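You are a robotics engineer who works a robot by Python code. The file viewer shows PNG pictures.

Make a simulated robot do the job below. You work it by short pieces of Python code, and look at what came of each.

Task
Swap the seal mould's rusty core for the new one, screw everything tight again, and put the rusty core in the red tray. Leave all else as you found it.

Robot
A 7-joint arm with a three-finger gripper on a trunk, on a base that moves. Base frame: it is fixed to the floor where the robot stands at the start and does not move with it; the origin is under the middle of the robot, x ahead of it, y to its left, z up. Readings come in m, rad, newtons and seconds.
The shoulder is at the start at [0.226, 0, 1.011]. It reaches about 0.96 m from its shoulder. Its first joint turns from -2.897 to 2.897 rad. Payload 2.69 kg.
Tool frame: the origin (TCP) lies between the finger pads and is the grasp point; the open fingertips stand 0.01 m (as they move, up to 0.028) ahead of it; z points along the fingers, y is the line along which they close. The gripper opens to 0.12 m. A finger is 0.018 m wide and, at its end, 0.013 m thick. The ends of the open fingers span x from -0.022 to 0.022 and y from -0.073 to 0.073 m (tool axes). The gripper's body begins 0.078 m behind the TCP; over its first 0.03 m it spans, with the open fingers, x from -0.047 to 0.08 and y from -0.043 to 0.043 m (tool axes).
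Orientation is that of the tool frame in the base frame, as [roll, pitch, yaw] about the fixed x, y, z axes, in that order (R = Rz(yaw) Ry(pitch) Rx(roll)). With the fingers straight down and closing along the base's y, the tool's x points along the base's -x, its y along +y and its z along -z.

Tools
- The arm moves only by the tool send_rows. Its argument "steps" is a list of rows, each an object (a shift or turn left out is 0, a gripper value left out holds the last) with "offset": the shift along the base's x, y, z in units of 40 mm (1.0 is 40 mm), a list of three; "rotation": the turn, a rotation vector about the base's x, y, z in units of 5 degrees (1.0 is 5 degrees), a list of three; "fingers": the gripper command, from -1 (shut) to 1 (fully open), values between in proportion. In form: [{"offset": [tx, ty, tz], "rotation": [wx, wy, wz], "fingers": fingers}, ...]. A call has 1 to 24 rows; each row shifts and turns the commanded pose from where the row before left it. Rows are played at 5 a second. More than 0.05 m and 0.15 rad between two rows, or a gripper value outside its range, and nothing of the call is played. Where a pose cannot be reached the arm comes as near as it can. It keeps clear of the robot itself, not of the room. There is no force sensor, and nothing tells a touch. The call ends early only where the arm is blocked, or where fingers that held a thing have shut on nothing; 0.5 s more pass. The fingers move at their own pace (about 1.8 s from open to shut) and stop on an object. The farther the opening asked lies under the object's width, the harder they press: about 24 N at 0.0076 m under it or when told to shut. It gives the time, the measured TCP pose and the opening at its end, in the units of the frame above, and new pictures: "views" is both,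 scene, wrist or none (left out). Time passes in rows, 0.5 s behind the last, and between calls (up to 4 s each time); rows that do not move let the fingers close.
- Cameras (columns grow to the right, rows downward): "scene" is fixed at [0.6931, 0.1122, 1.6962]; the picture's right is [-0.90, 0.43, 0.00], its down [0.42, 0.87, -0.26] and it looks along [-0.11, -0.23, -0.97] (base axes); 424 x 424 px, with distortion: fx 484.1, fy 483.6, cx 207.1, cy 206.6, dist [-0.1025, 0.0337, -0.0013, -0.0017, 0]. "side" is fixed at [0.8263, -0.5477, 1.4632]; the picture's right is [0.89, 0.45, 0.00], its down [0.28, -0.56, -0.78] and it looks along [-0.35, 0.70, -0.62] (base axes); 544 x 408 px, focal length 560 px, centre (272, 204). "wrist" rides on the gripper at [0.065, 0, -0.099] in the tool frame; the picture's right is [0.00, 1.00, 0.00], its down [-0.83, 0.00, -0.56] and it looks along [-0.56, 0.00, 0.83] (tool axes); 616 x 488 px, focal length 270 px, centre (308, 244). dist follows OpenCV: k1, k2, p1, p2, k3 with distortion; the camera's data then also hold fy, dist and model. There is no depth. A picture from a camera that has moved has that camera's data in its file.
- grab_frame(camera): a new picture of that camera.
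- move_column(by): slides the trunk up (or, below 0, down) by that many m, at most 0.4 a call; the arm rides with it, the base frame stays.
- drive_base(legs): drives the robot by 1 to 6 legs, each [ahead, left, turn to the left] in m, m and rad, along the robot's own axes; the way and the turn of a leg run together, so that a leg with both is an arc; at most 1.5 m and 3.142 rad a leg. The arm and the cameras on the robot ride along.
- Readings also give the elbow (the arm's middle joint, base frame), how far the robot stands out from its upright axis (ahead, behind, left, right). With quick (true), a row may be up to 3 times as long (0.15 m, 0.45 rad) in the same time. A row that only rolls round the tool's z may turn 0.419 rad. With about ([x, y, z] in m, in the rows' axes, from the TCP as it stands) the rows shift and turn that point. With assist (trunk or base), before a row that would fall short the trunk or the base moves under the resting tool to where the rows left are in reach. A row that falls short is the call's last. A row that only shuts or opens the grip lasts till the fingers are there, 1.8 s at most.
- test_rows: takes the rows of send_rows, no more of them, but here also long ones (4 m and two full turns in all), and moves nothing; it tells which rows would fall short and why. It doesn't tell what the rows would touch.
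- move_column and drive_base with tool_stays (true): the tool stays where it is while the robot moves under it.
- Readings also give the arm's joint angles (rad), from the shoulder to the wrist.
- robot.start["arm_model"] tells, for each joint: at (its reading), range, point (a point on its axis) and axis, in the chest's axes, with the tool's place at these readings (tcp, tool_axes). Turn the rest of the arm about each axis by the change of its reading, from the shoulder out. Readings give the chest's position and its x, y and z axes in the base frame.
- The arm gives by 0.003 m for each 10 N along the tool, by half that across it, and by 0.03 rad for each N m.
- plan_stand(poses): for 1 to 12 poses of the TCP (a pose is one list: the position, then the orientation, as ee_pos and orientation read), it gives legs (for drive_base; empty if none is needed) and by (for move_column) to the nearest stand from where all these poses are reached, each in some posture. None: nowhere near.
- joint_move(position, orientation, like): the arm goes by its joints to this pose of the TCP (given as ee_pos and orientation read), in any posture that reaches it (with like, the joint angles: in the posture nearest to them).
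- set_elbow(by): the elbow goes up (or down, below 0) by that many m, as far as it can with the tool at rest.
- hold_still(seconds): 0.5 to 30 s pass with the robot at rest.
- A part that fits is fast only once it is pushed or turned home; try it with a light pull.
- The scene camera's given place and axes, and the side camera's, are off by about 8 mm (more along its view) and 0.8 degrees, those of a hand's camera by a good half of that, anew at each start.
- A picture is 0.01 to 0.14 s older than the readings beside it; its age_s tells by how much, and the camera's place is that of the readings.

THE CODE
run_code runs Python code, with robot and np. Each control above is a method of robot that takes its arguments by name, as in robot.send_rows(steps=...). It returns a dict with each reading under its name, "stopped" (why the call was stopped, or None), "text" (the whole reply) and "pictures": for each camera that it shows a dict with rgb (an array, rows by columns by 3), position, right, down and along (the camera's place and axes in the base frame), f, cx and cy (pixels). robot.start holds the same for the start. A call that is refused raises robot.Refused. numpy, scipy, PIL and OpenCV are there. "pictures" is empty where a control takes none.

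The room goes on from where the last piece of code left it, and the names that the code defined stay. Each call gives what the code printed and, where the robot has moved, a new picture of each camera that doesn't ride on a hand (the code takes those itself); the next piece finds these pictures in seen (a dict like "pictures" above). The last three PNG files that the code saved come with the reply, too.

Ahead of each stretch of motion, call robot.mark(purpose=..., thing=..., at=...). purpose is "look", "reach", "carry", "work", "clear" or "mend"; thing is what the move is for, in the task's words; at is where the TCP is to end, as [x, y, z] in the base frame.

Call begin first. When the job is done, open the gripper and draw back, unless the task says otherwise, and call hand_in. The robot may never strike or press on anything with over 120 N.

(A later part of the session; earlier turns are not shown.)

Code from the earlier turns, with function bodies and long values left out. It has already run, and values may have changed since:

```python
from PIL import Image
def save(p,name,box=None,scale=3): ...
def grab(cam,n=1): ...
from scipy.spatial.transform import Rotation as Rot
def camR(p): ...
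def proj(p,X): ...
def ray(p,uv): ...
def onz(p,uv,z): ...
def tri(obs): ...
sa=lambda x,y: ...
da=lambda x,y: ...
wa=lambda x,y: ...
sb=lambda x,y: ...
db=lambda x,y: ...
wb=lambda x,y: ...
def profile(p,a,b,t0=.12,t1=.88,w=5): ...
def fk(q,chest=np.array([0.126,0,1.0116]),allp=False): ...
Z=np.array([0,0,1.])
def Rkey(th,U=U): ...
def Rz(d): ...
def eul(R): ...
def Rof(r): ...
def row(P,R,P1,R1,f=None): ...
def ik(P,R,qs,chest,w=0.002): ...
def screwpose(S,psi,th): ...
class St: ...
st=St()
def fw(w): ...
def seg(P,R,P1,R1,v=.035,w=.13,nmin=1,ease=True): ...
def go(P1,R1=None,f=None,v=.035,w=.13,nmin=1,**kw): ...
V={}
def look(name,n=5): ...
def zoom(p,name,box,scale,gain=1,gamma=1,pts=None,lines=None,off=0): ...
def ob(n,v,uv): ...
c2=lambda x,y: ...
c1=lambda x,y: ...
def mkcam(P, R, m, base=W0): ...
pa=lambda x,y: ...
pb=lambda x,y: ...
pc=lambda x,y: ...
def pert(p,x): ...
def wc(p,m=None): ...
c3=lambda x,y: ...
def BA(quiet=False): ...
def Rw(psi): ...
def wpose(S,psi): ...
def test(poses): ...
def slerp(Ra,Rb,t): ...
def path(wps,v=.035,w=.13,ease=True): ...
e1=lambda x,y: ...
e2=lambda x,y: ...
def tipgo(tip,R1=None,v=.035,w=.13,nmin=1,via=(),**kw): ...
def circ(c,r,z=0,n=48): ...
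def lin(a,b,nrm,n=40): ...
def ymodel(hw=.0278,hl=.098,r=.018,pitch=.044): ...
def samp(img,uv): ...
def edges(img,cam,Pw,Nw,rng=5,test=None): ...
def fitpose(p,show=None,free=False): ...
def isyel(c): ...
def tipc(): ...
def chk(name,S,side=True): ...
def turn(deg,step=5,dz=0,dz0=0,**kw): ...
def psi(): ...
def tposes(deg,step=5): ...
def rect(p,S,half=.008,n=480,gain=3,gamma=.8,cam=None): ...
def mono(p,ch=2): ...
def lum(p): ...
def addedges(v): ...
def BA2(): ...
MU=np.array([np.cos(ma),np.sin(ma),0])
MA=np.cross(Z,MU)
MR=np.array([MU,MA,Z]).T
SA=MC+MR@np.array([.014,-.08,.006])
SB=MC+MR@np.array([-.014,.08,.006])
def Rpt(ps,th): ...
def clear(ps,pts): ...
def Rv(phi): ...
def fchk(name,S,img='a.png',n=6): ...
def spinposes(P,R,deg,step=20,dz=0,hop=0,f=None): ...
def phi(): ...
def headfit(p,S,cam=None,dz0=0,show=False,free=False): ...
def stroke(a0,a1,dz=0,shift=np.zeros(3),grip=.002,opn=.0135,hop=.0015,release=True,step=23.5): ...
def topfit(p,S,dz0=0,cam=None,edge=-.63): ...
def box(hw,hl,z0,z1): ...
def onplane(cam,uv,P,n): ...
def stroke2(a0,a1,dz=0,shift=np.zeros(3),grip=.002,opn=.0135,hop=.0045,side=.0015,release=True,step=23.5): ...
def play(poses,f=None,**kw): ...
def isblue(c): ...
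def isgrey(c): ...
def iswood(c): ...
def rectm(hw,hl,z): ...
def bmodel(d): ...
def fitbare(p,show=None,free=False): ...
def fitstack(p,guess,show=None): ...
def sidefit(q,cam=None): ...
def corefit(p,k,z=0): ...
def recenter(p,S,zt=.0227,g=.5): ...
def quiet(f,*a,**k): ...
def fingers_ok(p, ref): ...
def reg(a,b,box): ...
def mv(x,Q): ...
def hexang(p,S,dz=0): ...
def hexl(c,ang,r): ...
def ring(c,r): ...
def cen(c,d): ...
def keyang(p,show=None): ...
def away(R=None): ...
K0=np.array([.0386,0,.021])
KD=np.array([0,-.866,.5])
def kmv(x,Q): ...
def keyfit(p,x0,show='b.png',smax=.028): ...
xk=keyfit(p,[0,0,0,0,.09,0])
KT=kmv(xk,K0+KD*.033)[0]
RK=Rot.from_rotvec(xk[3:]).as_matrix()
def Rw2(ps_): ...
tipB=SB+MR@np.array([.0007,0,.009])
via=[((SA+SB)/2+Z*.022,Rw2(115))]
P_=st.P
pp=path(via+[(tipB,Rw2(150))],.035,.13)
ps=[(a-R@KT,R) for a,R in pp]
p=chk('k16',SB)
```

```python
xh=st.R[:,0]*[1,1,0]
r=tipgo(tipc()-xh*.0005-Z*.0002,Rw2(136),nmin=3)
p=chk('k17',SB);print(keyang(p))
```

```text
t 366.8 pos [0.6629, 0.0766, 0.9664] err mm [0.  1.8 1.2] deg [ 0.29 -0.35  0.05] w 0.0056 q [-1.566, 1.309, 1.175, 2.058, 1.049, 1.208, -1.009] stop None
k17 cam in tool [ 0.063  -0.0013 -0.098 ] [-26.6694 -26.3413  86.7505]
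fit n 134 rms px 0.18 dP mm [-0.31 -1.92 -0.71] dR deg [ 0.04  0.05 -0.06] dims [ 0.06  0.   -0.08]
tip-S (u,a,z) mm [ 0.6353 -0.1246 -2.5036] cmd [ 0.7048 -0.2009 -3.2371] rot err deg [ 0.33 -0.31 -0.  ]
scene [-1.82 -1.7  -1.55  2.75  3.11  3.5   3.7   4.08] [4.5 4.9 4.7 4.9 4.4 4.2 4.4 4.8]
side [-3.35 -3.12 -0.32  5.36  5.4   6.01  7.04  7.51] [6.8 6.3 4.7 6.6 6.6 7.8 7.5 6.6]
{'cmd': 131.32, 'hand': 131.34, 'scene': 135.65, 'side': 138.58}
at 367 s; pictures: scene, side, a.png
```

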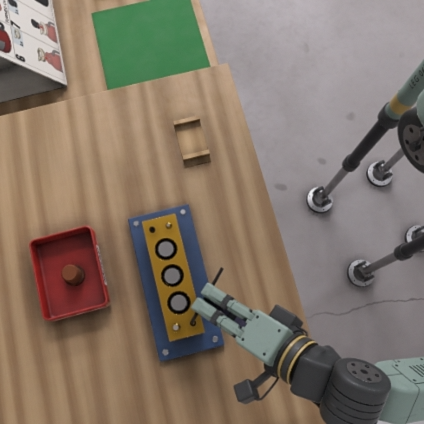

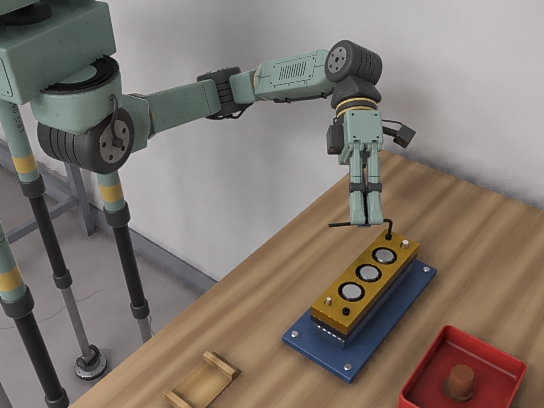

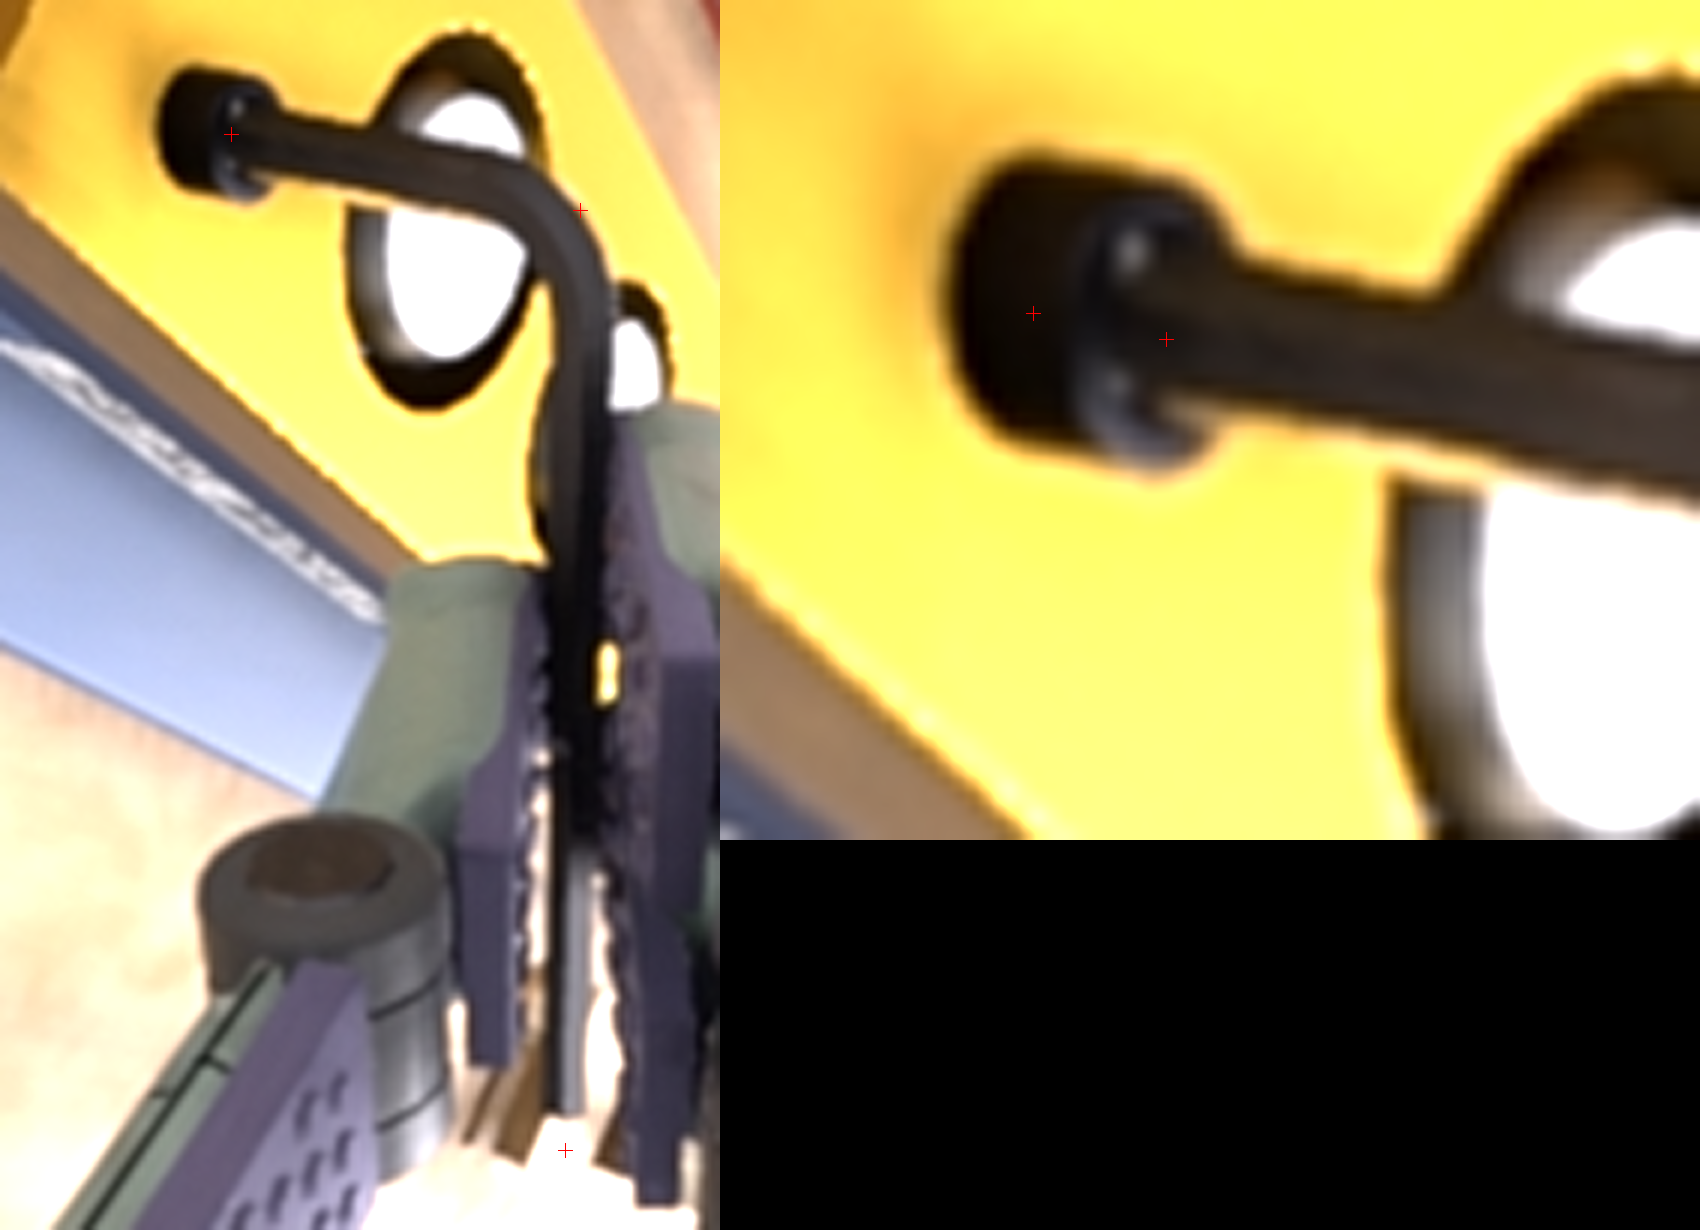

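```python
def lever(S,ps0,ps1,lead0,lead1,c,z,step=3):
    n=int(np.ceil(abs(ps1-ps0)/step));ps=[]
    for i in range(1,n+1):
        R=Rw2(ps0+(ps1-ps0)*i/n);ps.append((S+MR@np.array([c[0],c[1],z])-away(R)*(lead0+(lead1-lead0)*i/n)-R@KT,R))
    return play(ps)
cB=(.0007,-.0002)
r=lever(SB,136,124,0,.002,cB,-.0044)
p=chk('k18',SB);print(keyang(p))
```

```text
t 367.8 pos [0.663, 0.0838, 0.9654] err mm [ 1.1 -1.4  1.4] deg [-0.09 -0.02  0.2 ] w 0.0056 q [-1.478, 1.302, 1.15, 1.899, 0.929, 1.386, -0.801] stop None
k18 cam in tool [ 0.0637 -0.0007 -0.0991] [-26.4396 -26.3859  86.8391]
fit n 155 rms px 0.16 dP mm [-0.79 -0.06 -0.45] dR deg [ 0.01  0.04 -0.07] dims [ 0.04 -0.   -0.1 ]
tip-S (u,a,z) mm [ 0.3128  0.1571 -3.4997] cmd [-0.3049  1.5309 -4.4371] rot err deg [-0.08  0.02  0.13]
scene [-1.9  -1.74 -1.77  3.17  3.69  3.89  4.18  4.62] [4.7 4.5 4.7 4.3 4.3 4.5 4.3 4.2]
side [-3.92 -3.61 -3.33  5.37  6.22  6.65  6.94  7.95] [7.8 7.6 7.2 8.6 8.6 7.7 6.6 6.8]
{'cmd': 119.33, 'hand': 119.46, 'scene': 124.27, 'side': 128.09}
at 368 s; pictures: scene, side, a.png
```

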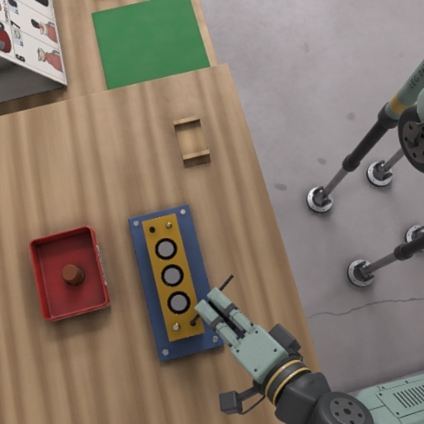

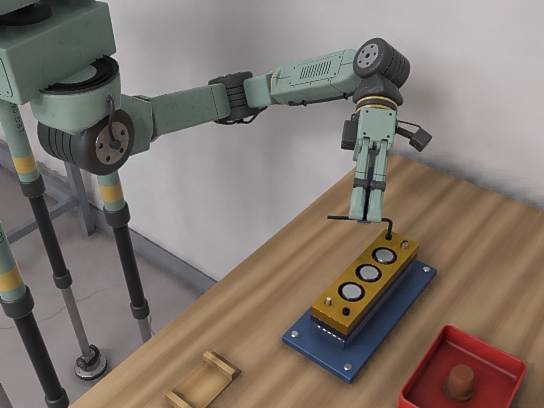

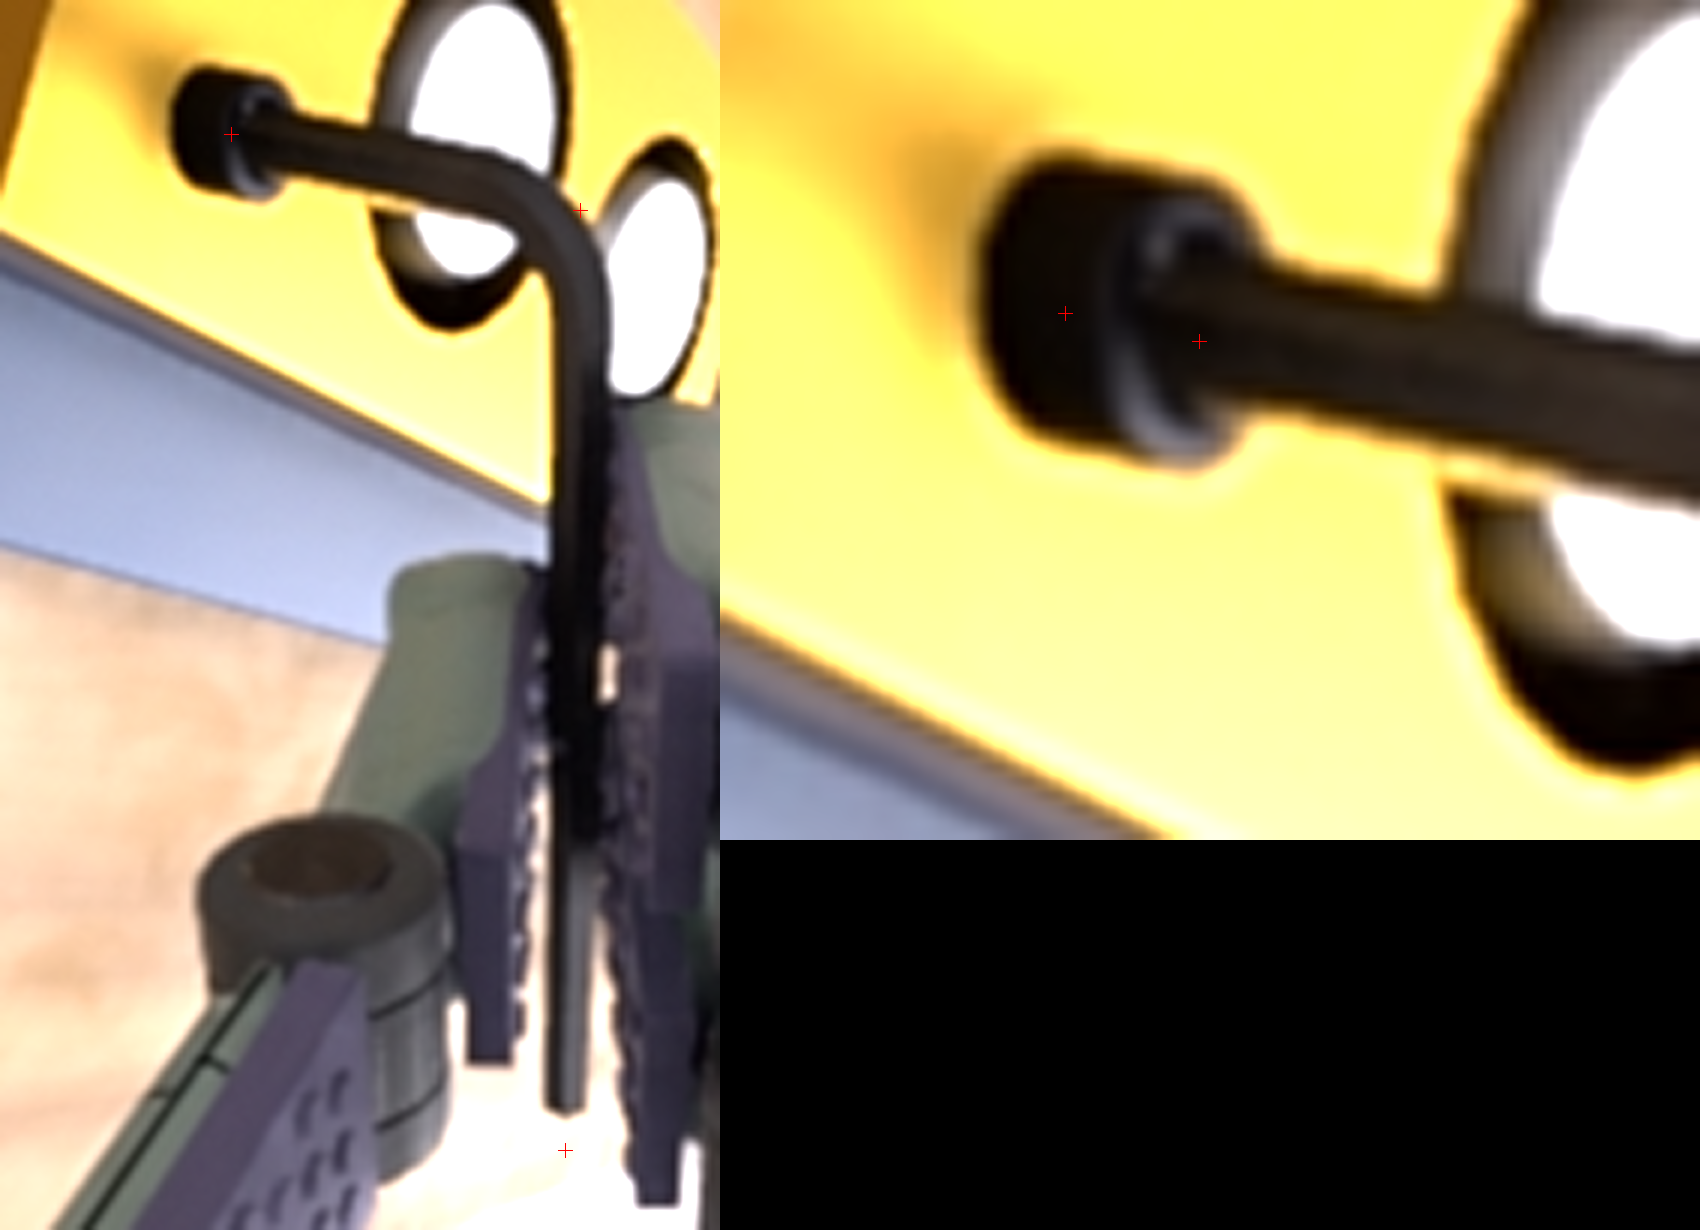

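```python
r=lever(SB,124,111,.002,.0043,cB,-.0044)
p=chk('k19',SB);print(keyang(p))
```

```text
t 369.1 pos [0.6631, 0.0921, 0.9642] err mm [-0.7 -4.5  0.2] deg [-0.24 -0.25  0.26] w 0.0056 q [-1.37, 1.318, 1.133, 1.723, 0.838, 1.581, -0.604] stop None
k19 cam in tool [ 0.0646 -0.0007 -0.1014] [-26.5159 -26.6041  87.0156]
fit n 170 rms px 0.16 dP mm [0.39 0.56 0.39] dR deg [ 0.02 -0.05 -0.12] dims [-0.   -0.01 -0.15]
tip-S (u,a,z) mm [ 0.3085 -0.1033 -3.6048] cmd [-0.4927  3.8708 -4.4371] rot err deg [-0.22 -0.29  0.15]
scene [-2.49 -2.41 -2.11  3.15  3.36  3.88  3.96  4.31] [3.9 4.  4.3 4.3 4.1 4.2 4.1 4.1]
side [-4.1  -4.19 -3.37  5.99  5.74  7.16  6.88  7.74] [8.  7.4 7.4 7.6 7.5 7.6 6.3 6.6]
{'cmd': 106.33, 'hand': 106.48, 'scene': 111.58, 'side': 115.36}
at 369 s; pictures: scene, side, a.png
```

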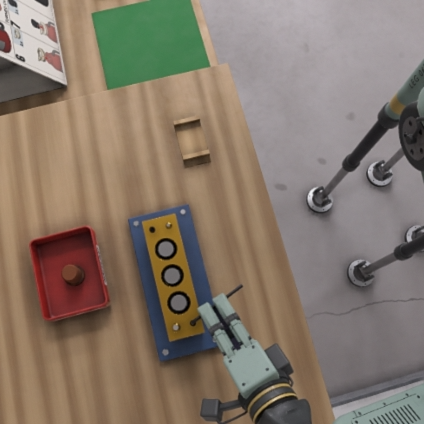

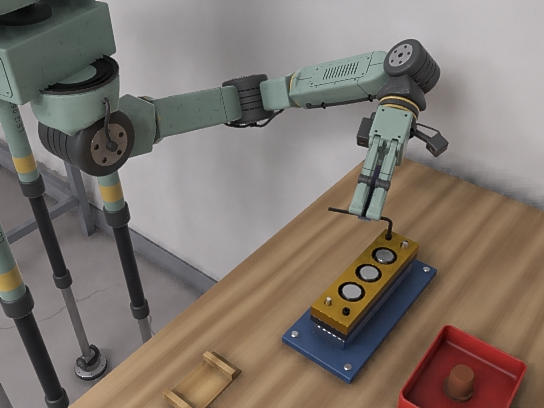

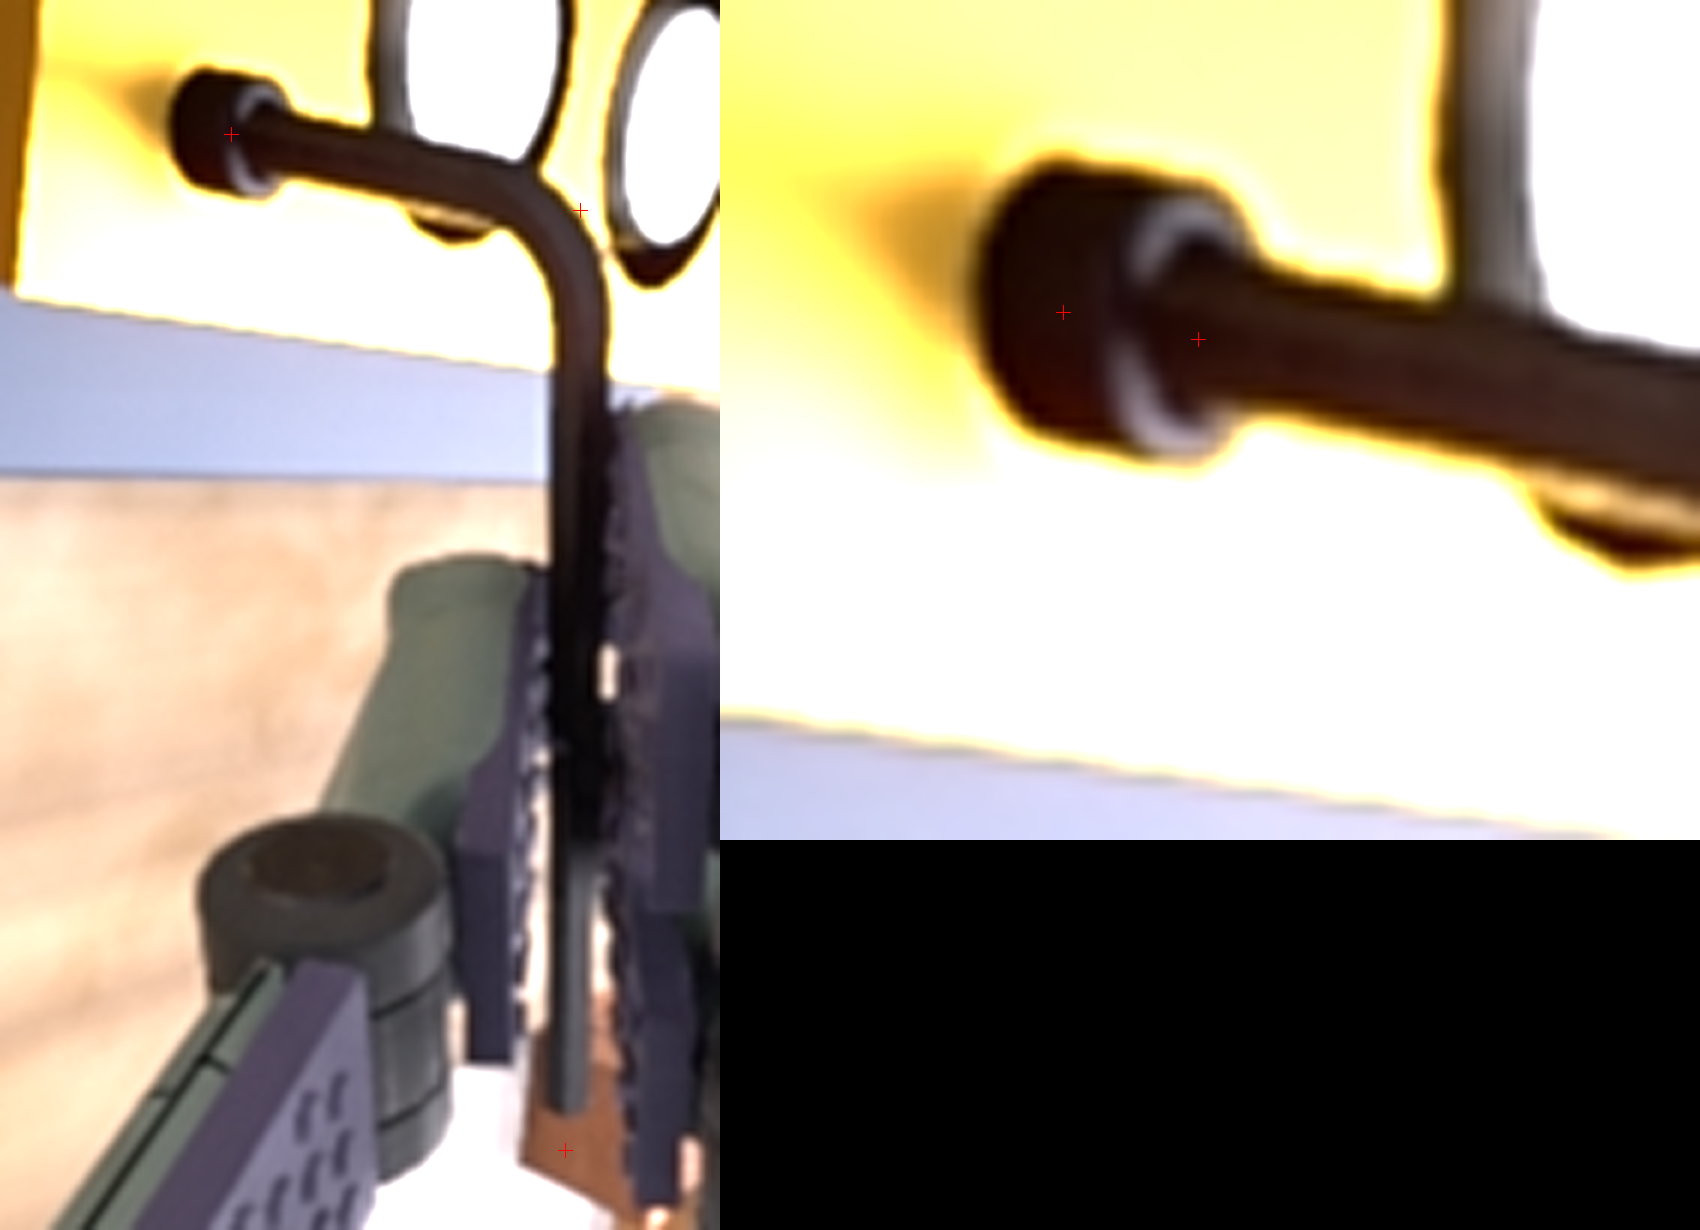

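```python
r=lever(SB,111,99,.0043,.006,cB,-.0044)
p=chk('k20',SB);print(keyang(p))
```

```text
t 370.3 pos [0.6661, 0.1007, 0.9654] err mm [-2.  -5.5  1.4] deg [-0.21 -0.02 -0.17] w 0.0056 q [-1.255, 1.353, 1.127, 1.548, 0.78, 1.768, -0.443] stop None
k20 cam in tool [ 0.066  -0.0008 -0.0991] [-26.3826 -26.2929  87.0319]
fit n 149 rms px 0.17 dP mm [ 0.85 -0.16 -0.8 ] dR deg [ 0.02 -0.04  0.02] dims [ 0.03 -0.   -0.06]
tip-S (u,a,z) mm [ 0.2783 -0.2664 -3.7369] cmd [ 0.1688  5.7899 -4.4371] rot err deg [-0.19 -0.06 -0.15]
scene [-3.27 -3.04 -3.24  2.89  3.15  3.16  3.48  3.93] [2.9 2.6 2.9 3.7 3.5 3.1 3.2 3.6]
side [-4.08 -3.99 -3.67  5.75  6.2   6.08  7.53  7.7 ] [7.8 6.7 7.9 8.  8.2 7.5 5.6 5.8]
{'cmd': 94.34, 'hand': 94.18, 'scene': 99.62, 'side': 103.05}
at 370 s; pictures: scene, side, a.png
```

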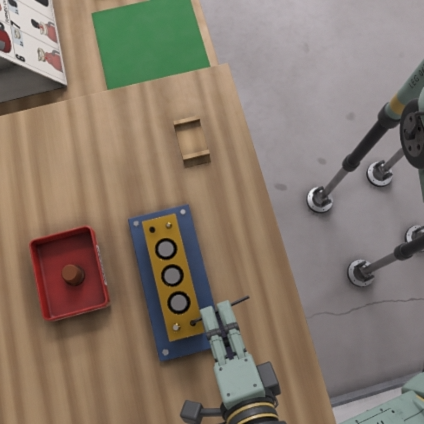

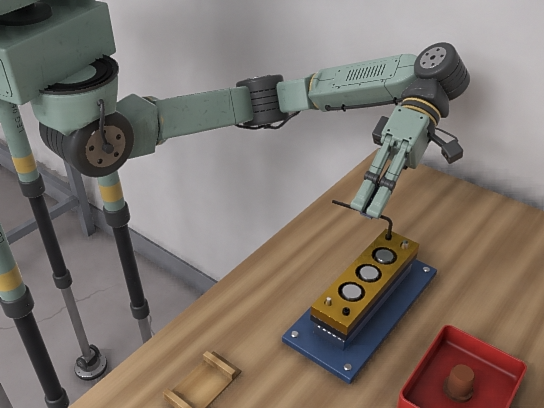

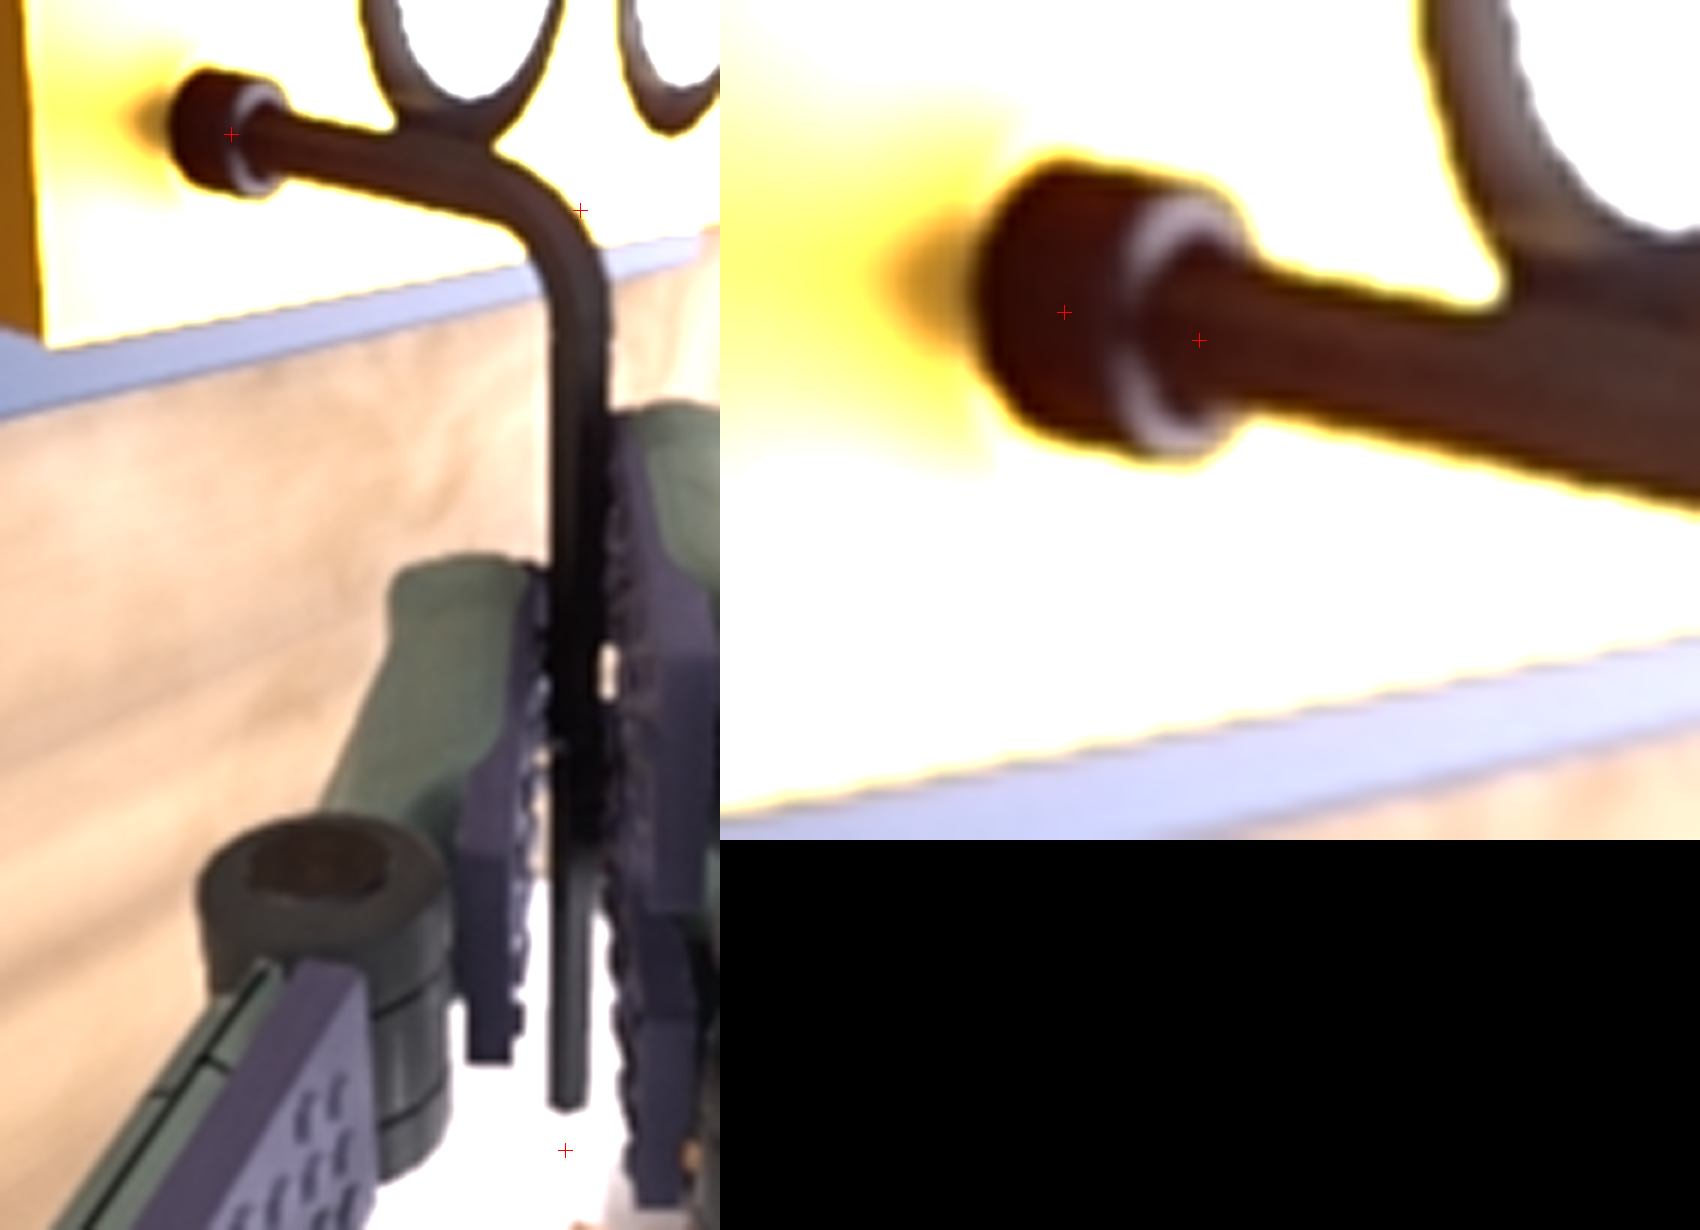

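```python
r=lever(SB,99,89,.006,.006,cB,-.0044,step=2.5)
p=chk('k21',SB);print(keyang(p))
```

```text
t 371.5 pos [0.671, 0.1059, 0.9642] err mm [-2.1 -6.   0.2] deg [-0.27  0.03  0.26] w 0.0056 q [-1.183, 1.44, 1.208, 1.412, 0.698, 1.876, -0.272] stop None
k21 cam in tool [ 0.064  -0.0002 -0.0995] [-26.4161 -26.5143  86.9461]
fit n 119 rms px 0.11 dP mm [-0.48  0.01  0.31] dR deg [ 0.   -0.   -0.07] dims [ 0.01 -0.   -0.02]
tip-S (u,a,z) mm [ 0.0909 -0.7076 -3.8273] cmd [ 1.2709  5.8036 -4.4371] rot err deg [-0.27  0.02  0.2 ]
scene [-3.89 -3.61 -3.23  2.82  2.93  3.43  3.48  3.91] [2.8 2.4 2.9 3.1 3.3 2.9 2.5 2.7]
side [-4.65 -4.45 -3.58  5.22  5.89  6.77  7.42  7.59] [6.7 7.6 6.5 7.1 7.1 7.  7.3 6.1]
{'cmd': 84.34, 'hand': 84.53, 'scene': 90.3, 'side': 93.64}
at 371 s; pictures: scene, side, a.png
```

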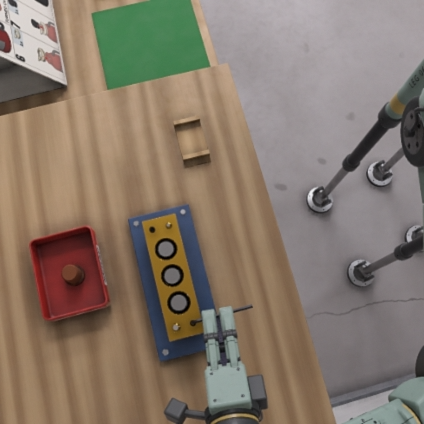

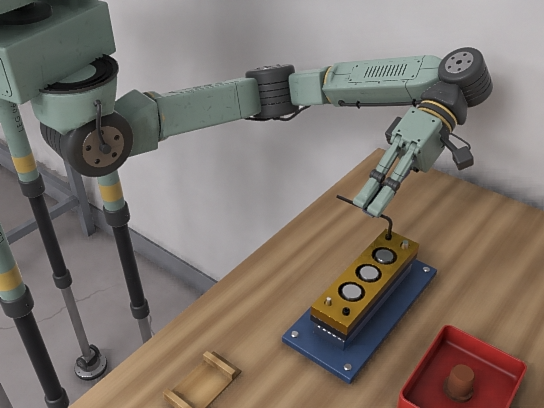

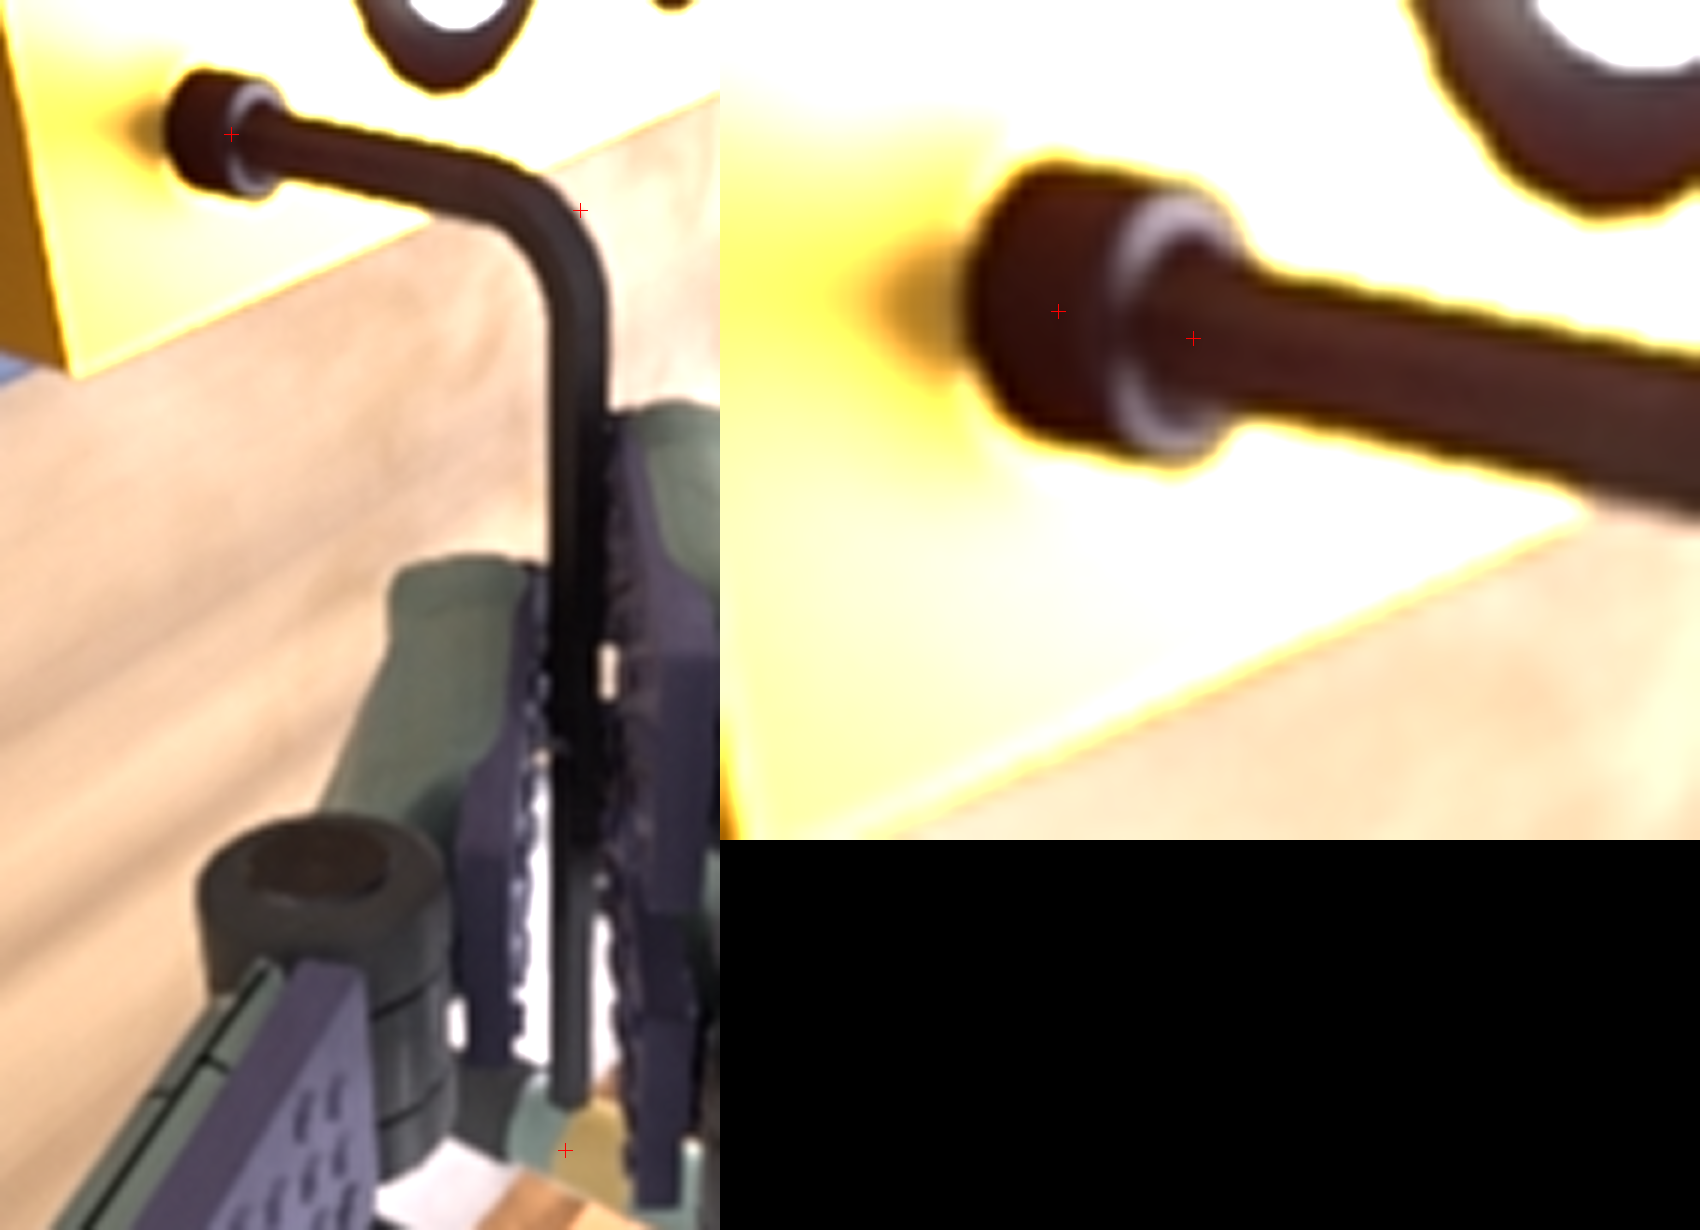

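```python
t1=SB+MR@np.array([.0008,-.0005,-.0043]);R1=Rz(2)@st.R
robot.mark(purpose='clear',thing='second screw',at=(t1+Z*.016-R1@KT).tolist())
ps=[(t1-R1@KT,R1),(t1+Z*.002-R1@KT,R1),(t1+Z*.007-R1@KT,R1),(t1+Z*.016-R1@KT,R1)]
r=play(ps)
p=chk('k22',SB);p=look('k22',25);fitpose(p);print(keyang(p));x3=keyfit(p,xk,None)
print(headfit(p,SB),headfit(V['w11'],SB),headfit(V['k13'],SA),headfit(V['w6'],SA))
Image.fromarray(np.hstack([rect(lum(p),SB,gain=2.5),rect(lum(V['w11']),SB,gain=2.5)])).save('b.png')
```

```text
t 372.7 pos [0.6728, 0.1049, 0.972] err mm [ 2.3  0.2 -8.1] deg [1.43 0.64 0.69] w 0.008 q [-1.196, 1.461, 1.201, 1.436, 0.702, 1.85, -0.325] stop None
k22 cam in tool [ 0.0655  0.001  -0.099 ] [-26.6048 -26.5911  86.9594]
fit n 149 rms px 0.12 dP mm [-0.19 -0.67 -0.32] dR deg [ 0.05  0.01 -0.21] dims [ 0.02  0.   -0.02]
tip-S (u,a,z) mm [2.416  0.7826 2.2672] cmd [ 0.8142 -0.4965 11.6629] rot err deg [1.48 0.64 0.48]
k22 cam in tool [ 0.0655  0.001  -0.099 ] [-26.6048 -26.5911  86.9594]
fit n 134 rms px 0.11 dP mm [-0.19 -0.67 -0.34] dR deg [ 0.04  0.01 -0.21] dims [ 0.02  0.   -0.02]
scene [-1.96 -2.11 -1.33  3.93  4.07  4.4   4.94  5.51] [4.1 2.9 3.4 4.  3.9 3.4 3.3 3.2]
side [1.57 1.78 1.6  5.12 4.82 5.16 5.16 5.51] [7.6 7.1 7.3 6.7 8.  7.6 7.5 7.1]
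{'cmd': 86.34, 'hand': 86.84, 'scene': 92.21, 'side': 89.76}
shift mm [ 0.81 -0.45  1.67] rot deg [-1.98  3.43 -3.7 ] n 30 rms 1.14 tip [[ 0.0385 -0.0309  0.0379]]
(np.float64(0.23), 36, array([-0.31,  0.01, -0.  ])) (np.float64(-0.03), 36, array([-0.86,  0.  , -0.  ])) (np.float64(-0.18), 44, array([-0.79,  0.  , -0.  ])) (np.float64(0.01), 32, array([-0.75, -0.  ,  0.  ]))
at 373 s; pictures: scene, side, a.png, b.png
```

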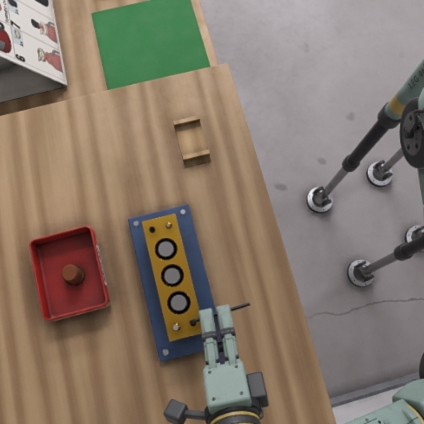

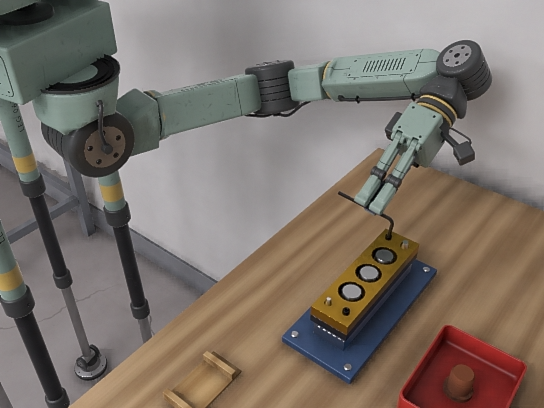

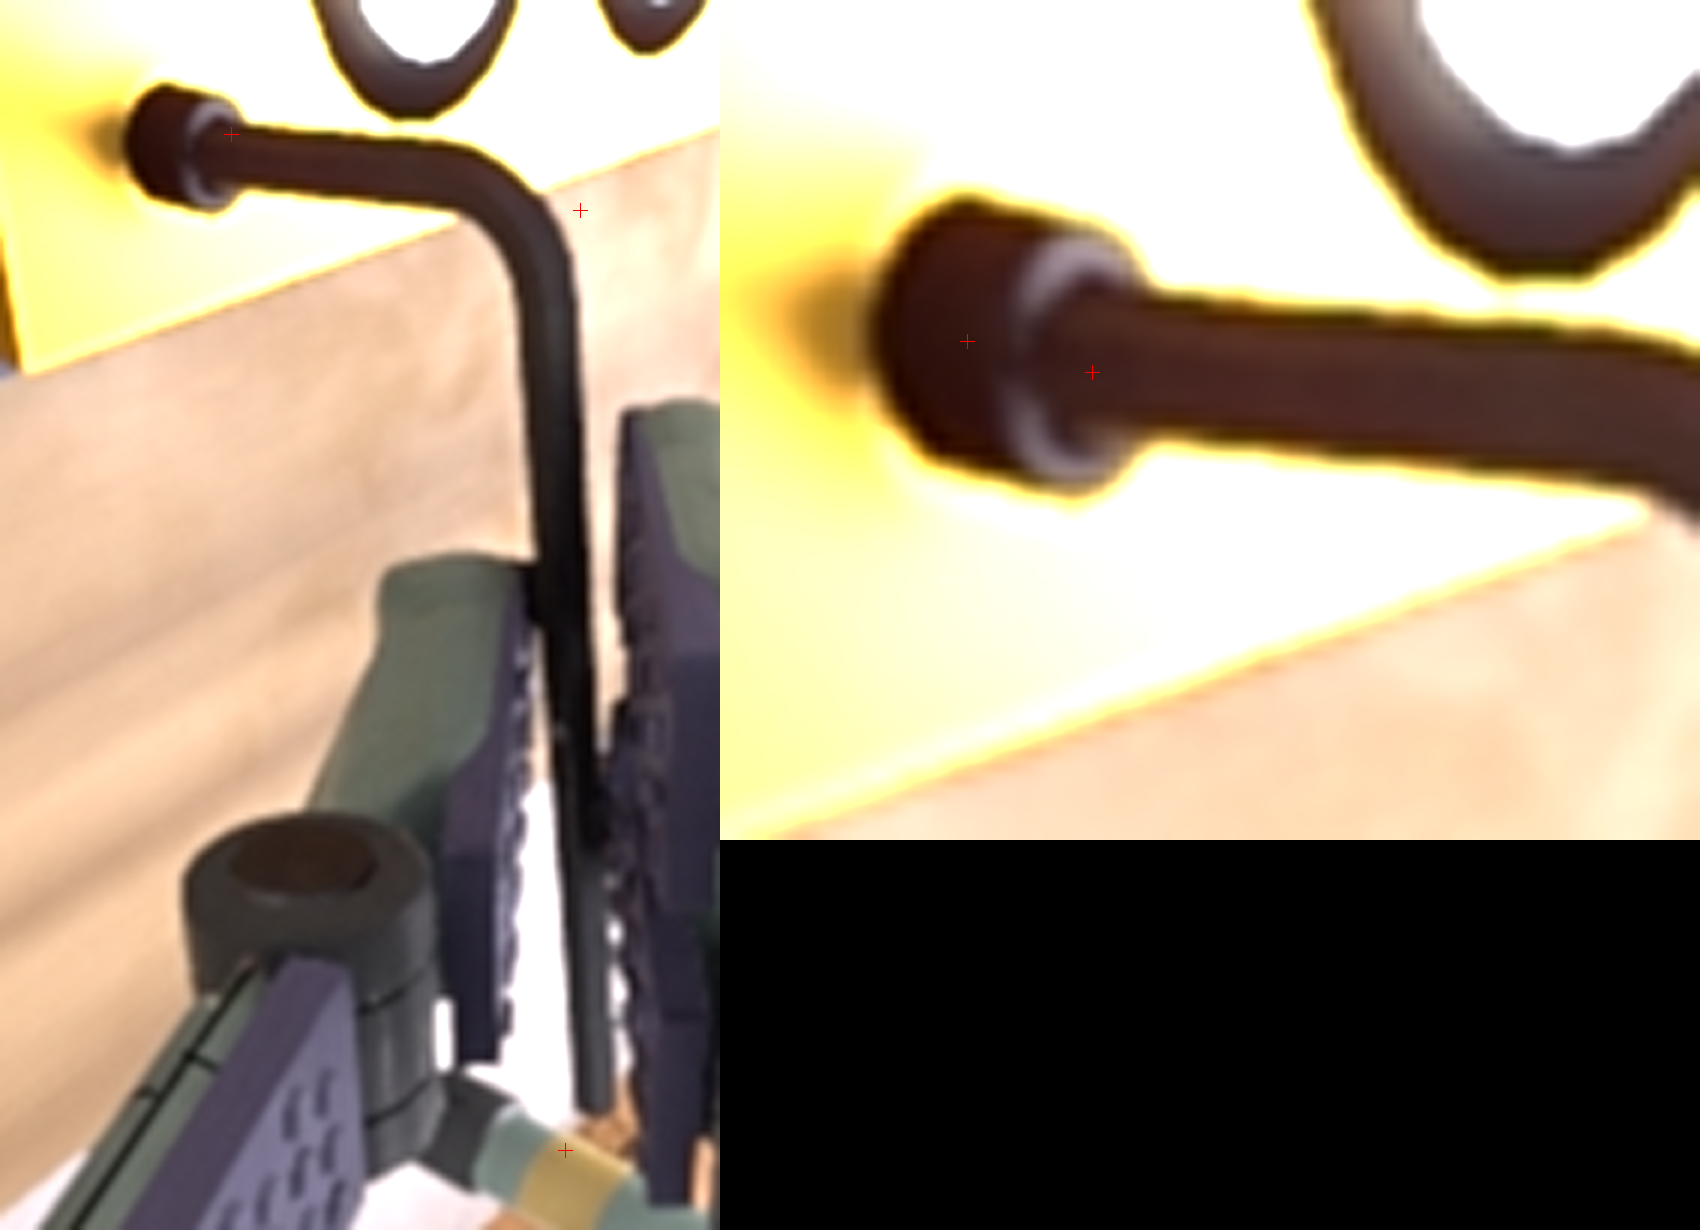

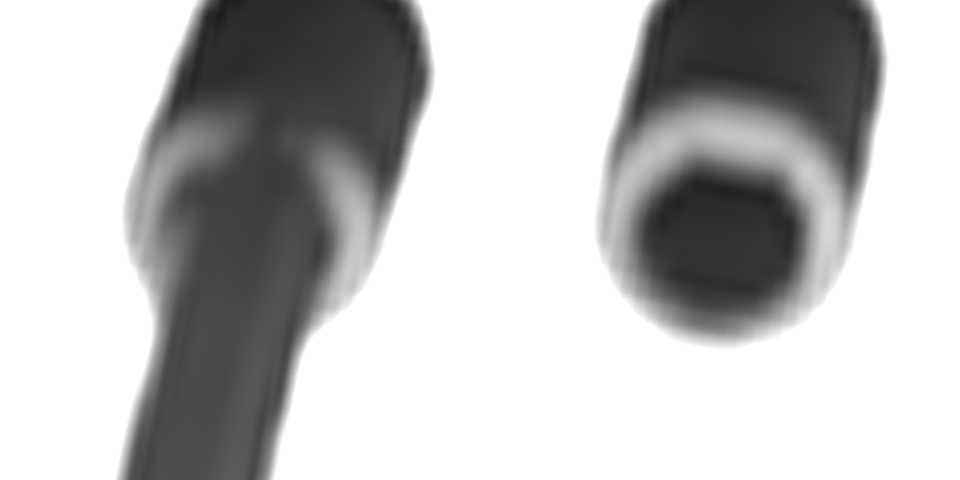

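```python
t1=SB+MR@np.array([.0009,.0003,-.004]);R2=Rz(3)@st.R
robot.mark(purpose='mend',thing='hex key',at=(t1-R2@KT).tolist())
ps=[(t1+Z*.008-R1@KT,R1),(t1+Z*.002-R1@KT,R1),(t1-slerp(R1,R2,.5)@KT,slerp(R1,R2,.5)),(t1-R2@KT,R2)]
r=play(ps)
p=chk('k23',SB);print(keyang(p));x3=keyfit(p,xk,'b.png',smax=.023)
def ktilt(p,x):
    (Pf,Rf),_=quiet(fitpose,p);Rk=Rf@Rot.from_rotvec(x[3:]).as_matrix();d=-Rk@KD
    return dict(lean_ua_deg=np.degrees((d@MR)[:2]).round(2),tip=((Pf+Rf@kmv(x,K0+KD*.033)[0]-SB)@MR*1000).round(2),ang=round(float(np.degrees(np.arctan2(Rk[:,0]@MA,Rk[:,0]@MU)))+89.8,2))
print(ktilt(p,x3))
for q in ('k18','k19','k20','k21','k22'):
    xx=keyfit(V[q],xk,None,smax=.023);print(q,ktilt(V[q],xx))
```

```text
t 373.9 pos [0.6681, 0.1045, 0.9658] err mm [-1.4  0.8  1.4] deg [-0.01 -0.4  -0.06] w 0.0056 q [-1.234, 1.428, 1.201, 1.485, 0.712, 1.799, -0.333] stop None
k23 cam in tool [ 0.065   0.0017 -0.0982] [-26.4604 -26.4178  86.799 ]
fit n 125 rms px 0.13 dP mm [-0.11 -0.78  0.41] dR deg [0.01 0.   0.03] dims [ 0.01  0.   -0.03]
tip-S (u,a,z) mm [-0.2729  0.0065 -1.9942] cmd [ 0.8803  0.2775 -4.0371] rot err deg [ 0.01 -0.4  -0.03]
scene [-1.42 -1.09 -0.94  3.47  3.54  3.82  4.2   4.73] [3.  2.6 3.  3.6 3.4 3.6 3.7 3.9]
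side [-1.09 -0.57 -0.73  6.43  6.57  6.89  7.7   3.37] [ 6.8  7.5  7.3  8.6  7.5  7.3  6.6 -2.8]
{'cmd': 89.34, 'hand': 89.33, 'scene': 93.63, 'side': 94.98}
shift mm [0.71 0.09 1.32] rot deg [-1.67  5.43  0.55] n 24 rms 1.01 tip [[ 0.041  -0.0277  0.0359]]
{'lean_ua_deg': array([-0.5 , -1.02]), 'tip': array([ 0.46, -0.55, -2.46]), 'ang': 93.81}
shift mm [-0.18  0.23  0.52] rot deg [-5.3   5.8   0.42] n 26 rms 1.07 tip [[ 0.0402 -0.0266  0.0366]]
k18 {'lean_ua_deg': array([-1.63,  2.24]), 'tip': array([ 1.14, -1.33, -3.38]), 'ang': 124.45}
shift mm [-0.06 -0.01  0.36] rot deg [-3.43  6.09  0.48] n 26 rms 1.84 tip [[ 0.0404 -0.0273  0.0353]]
k19 {'lean_ua_deg': array([-1.01,  0.79]), 'tip': array([ 0.53, -0.29, -3.46]), 'ang': 111.63}
shift mm [-0.05  0.06 -0.14] rot deg [-4.78  6.49  0.22] n 25 rms 1.27 tip [[ 0.0404 -0.0271  0.0352]]
k20 {'lean_ua_deg': array([-0.78,  2.26]), 'tip': array([ 0.48, -0.53, -3.3 ]), 'ang': 99.85}
shift mm [ 0.12 -0.05  0.09] rot deg [-1.47  5.99  0.3 ] n 24 rms 0.9 tip [[ 0.0404 -0.028   0.0342]]
k21 {'lean_ua_deg': array([-0.3 , -0.86]), 'tip': array([ 0.37,  0.37, -3.67]), 'ang': 89.64}
shift mm [ 0.76 -0.45  1.63] rot deg [-2.83  3.54 -3.68] n 26 rms 1.19 tip [[ 0.0385 -0.0307  0.0382]]
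k22 {'lean_ua_deg': array([ 5.38, -1.11]), 'tip': array([ 0.3 ,  0.06, -1.84]), 'ang': 92.04}
at 374 s; pictures: scene, side, a.png, b.png
```

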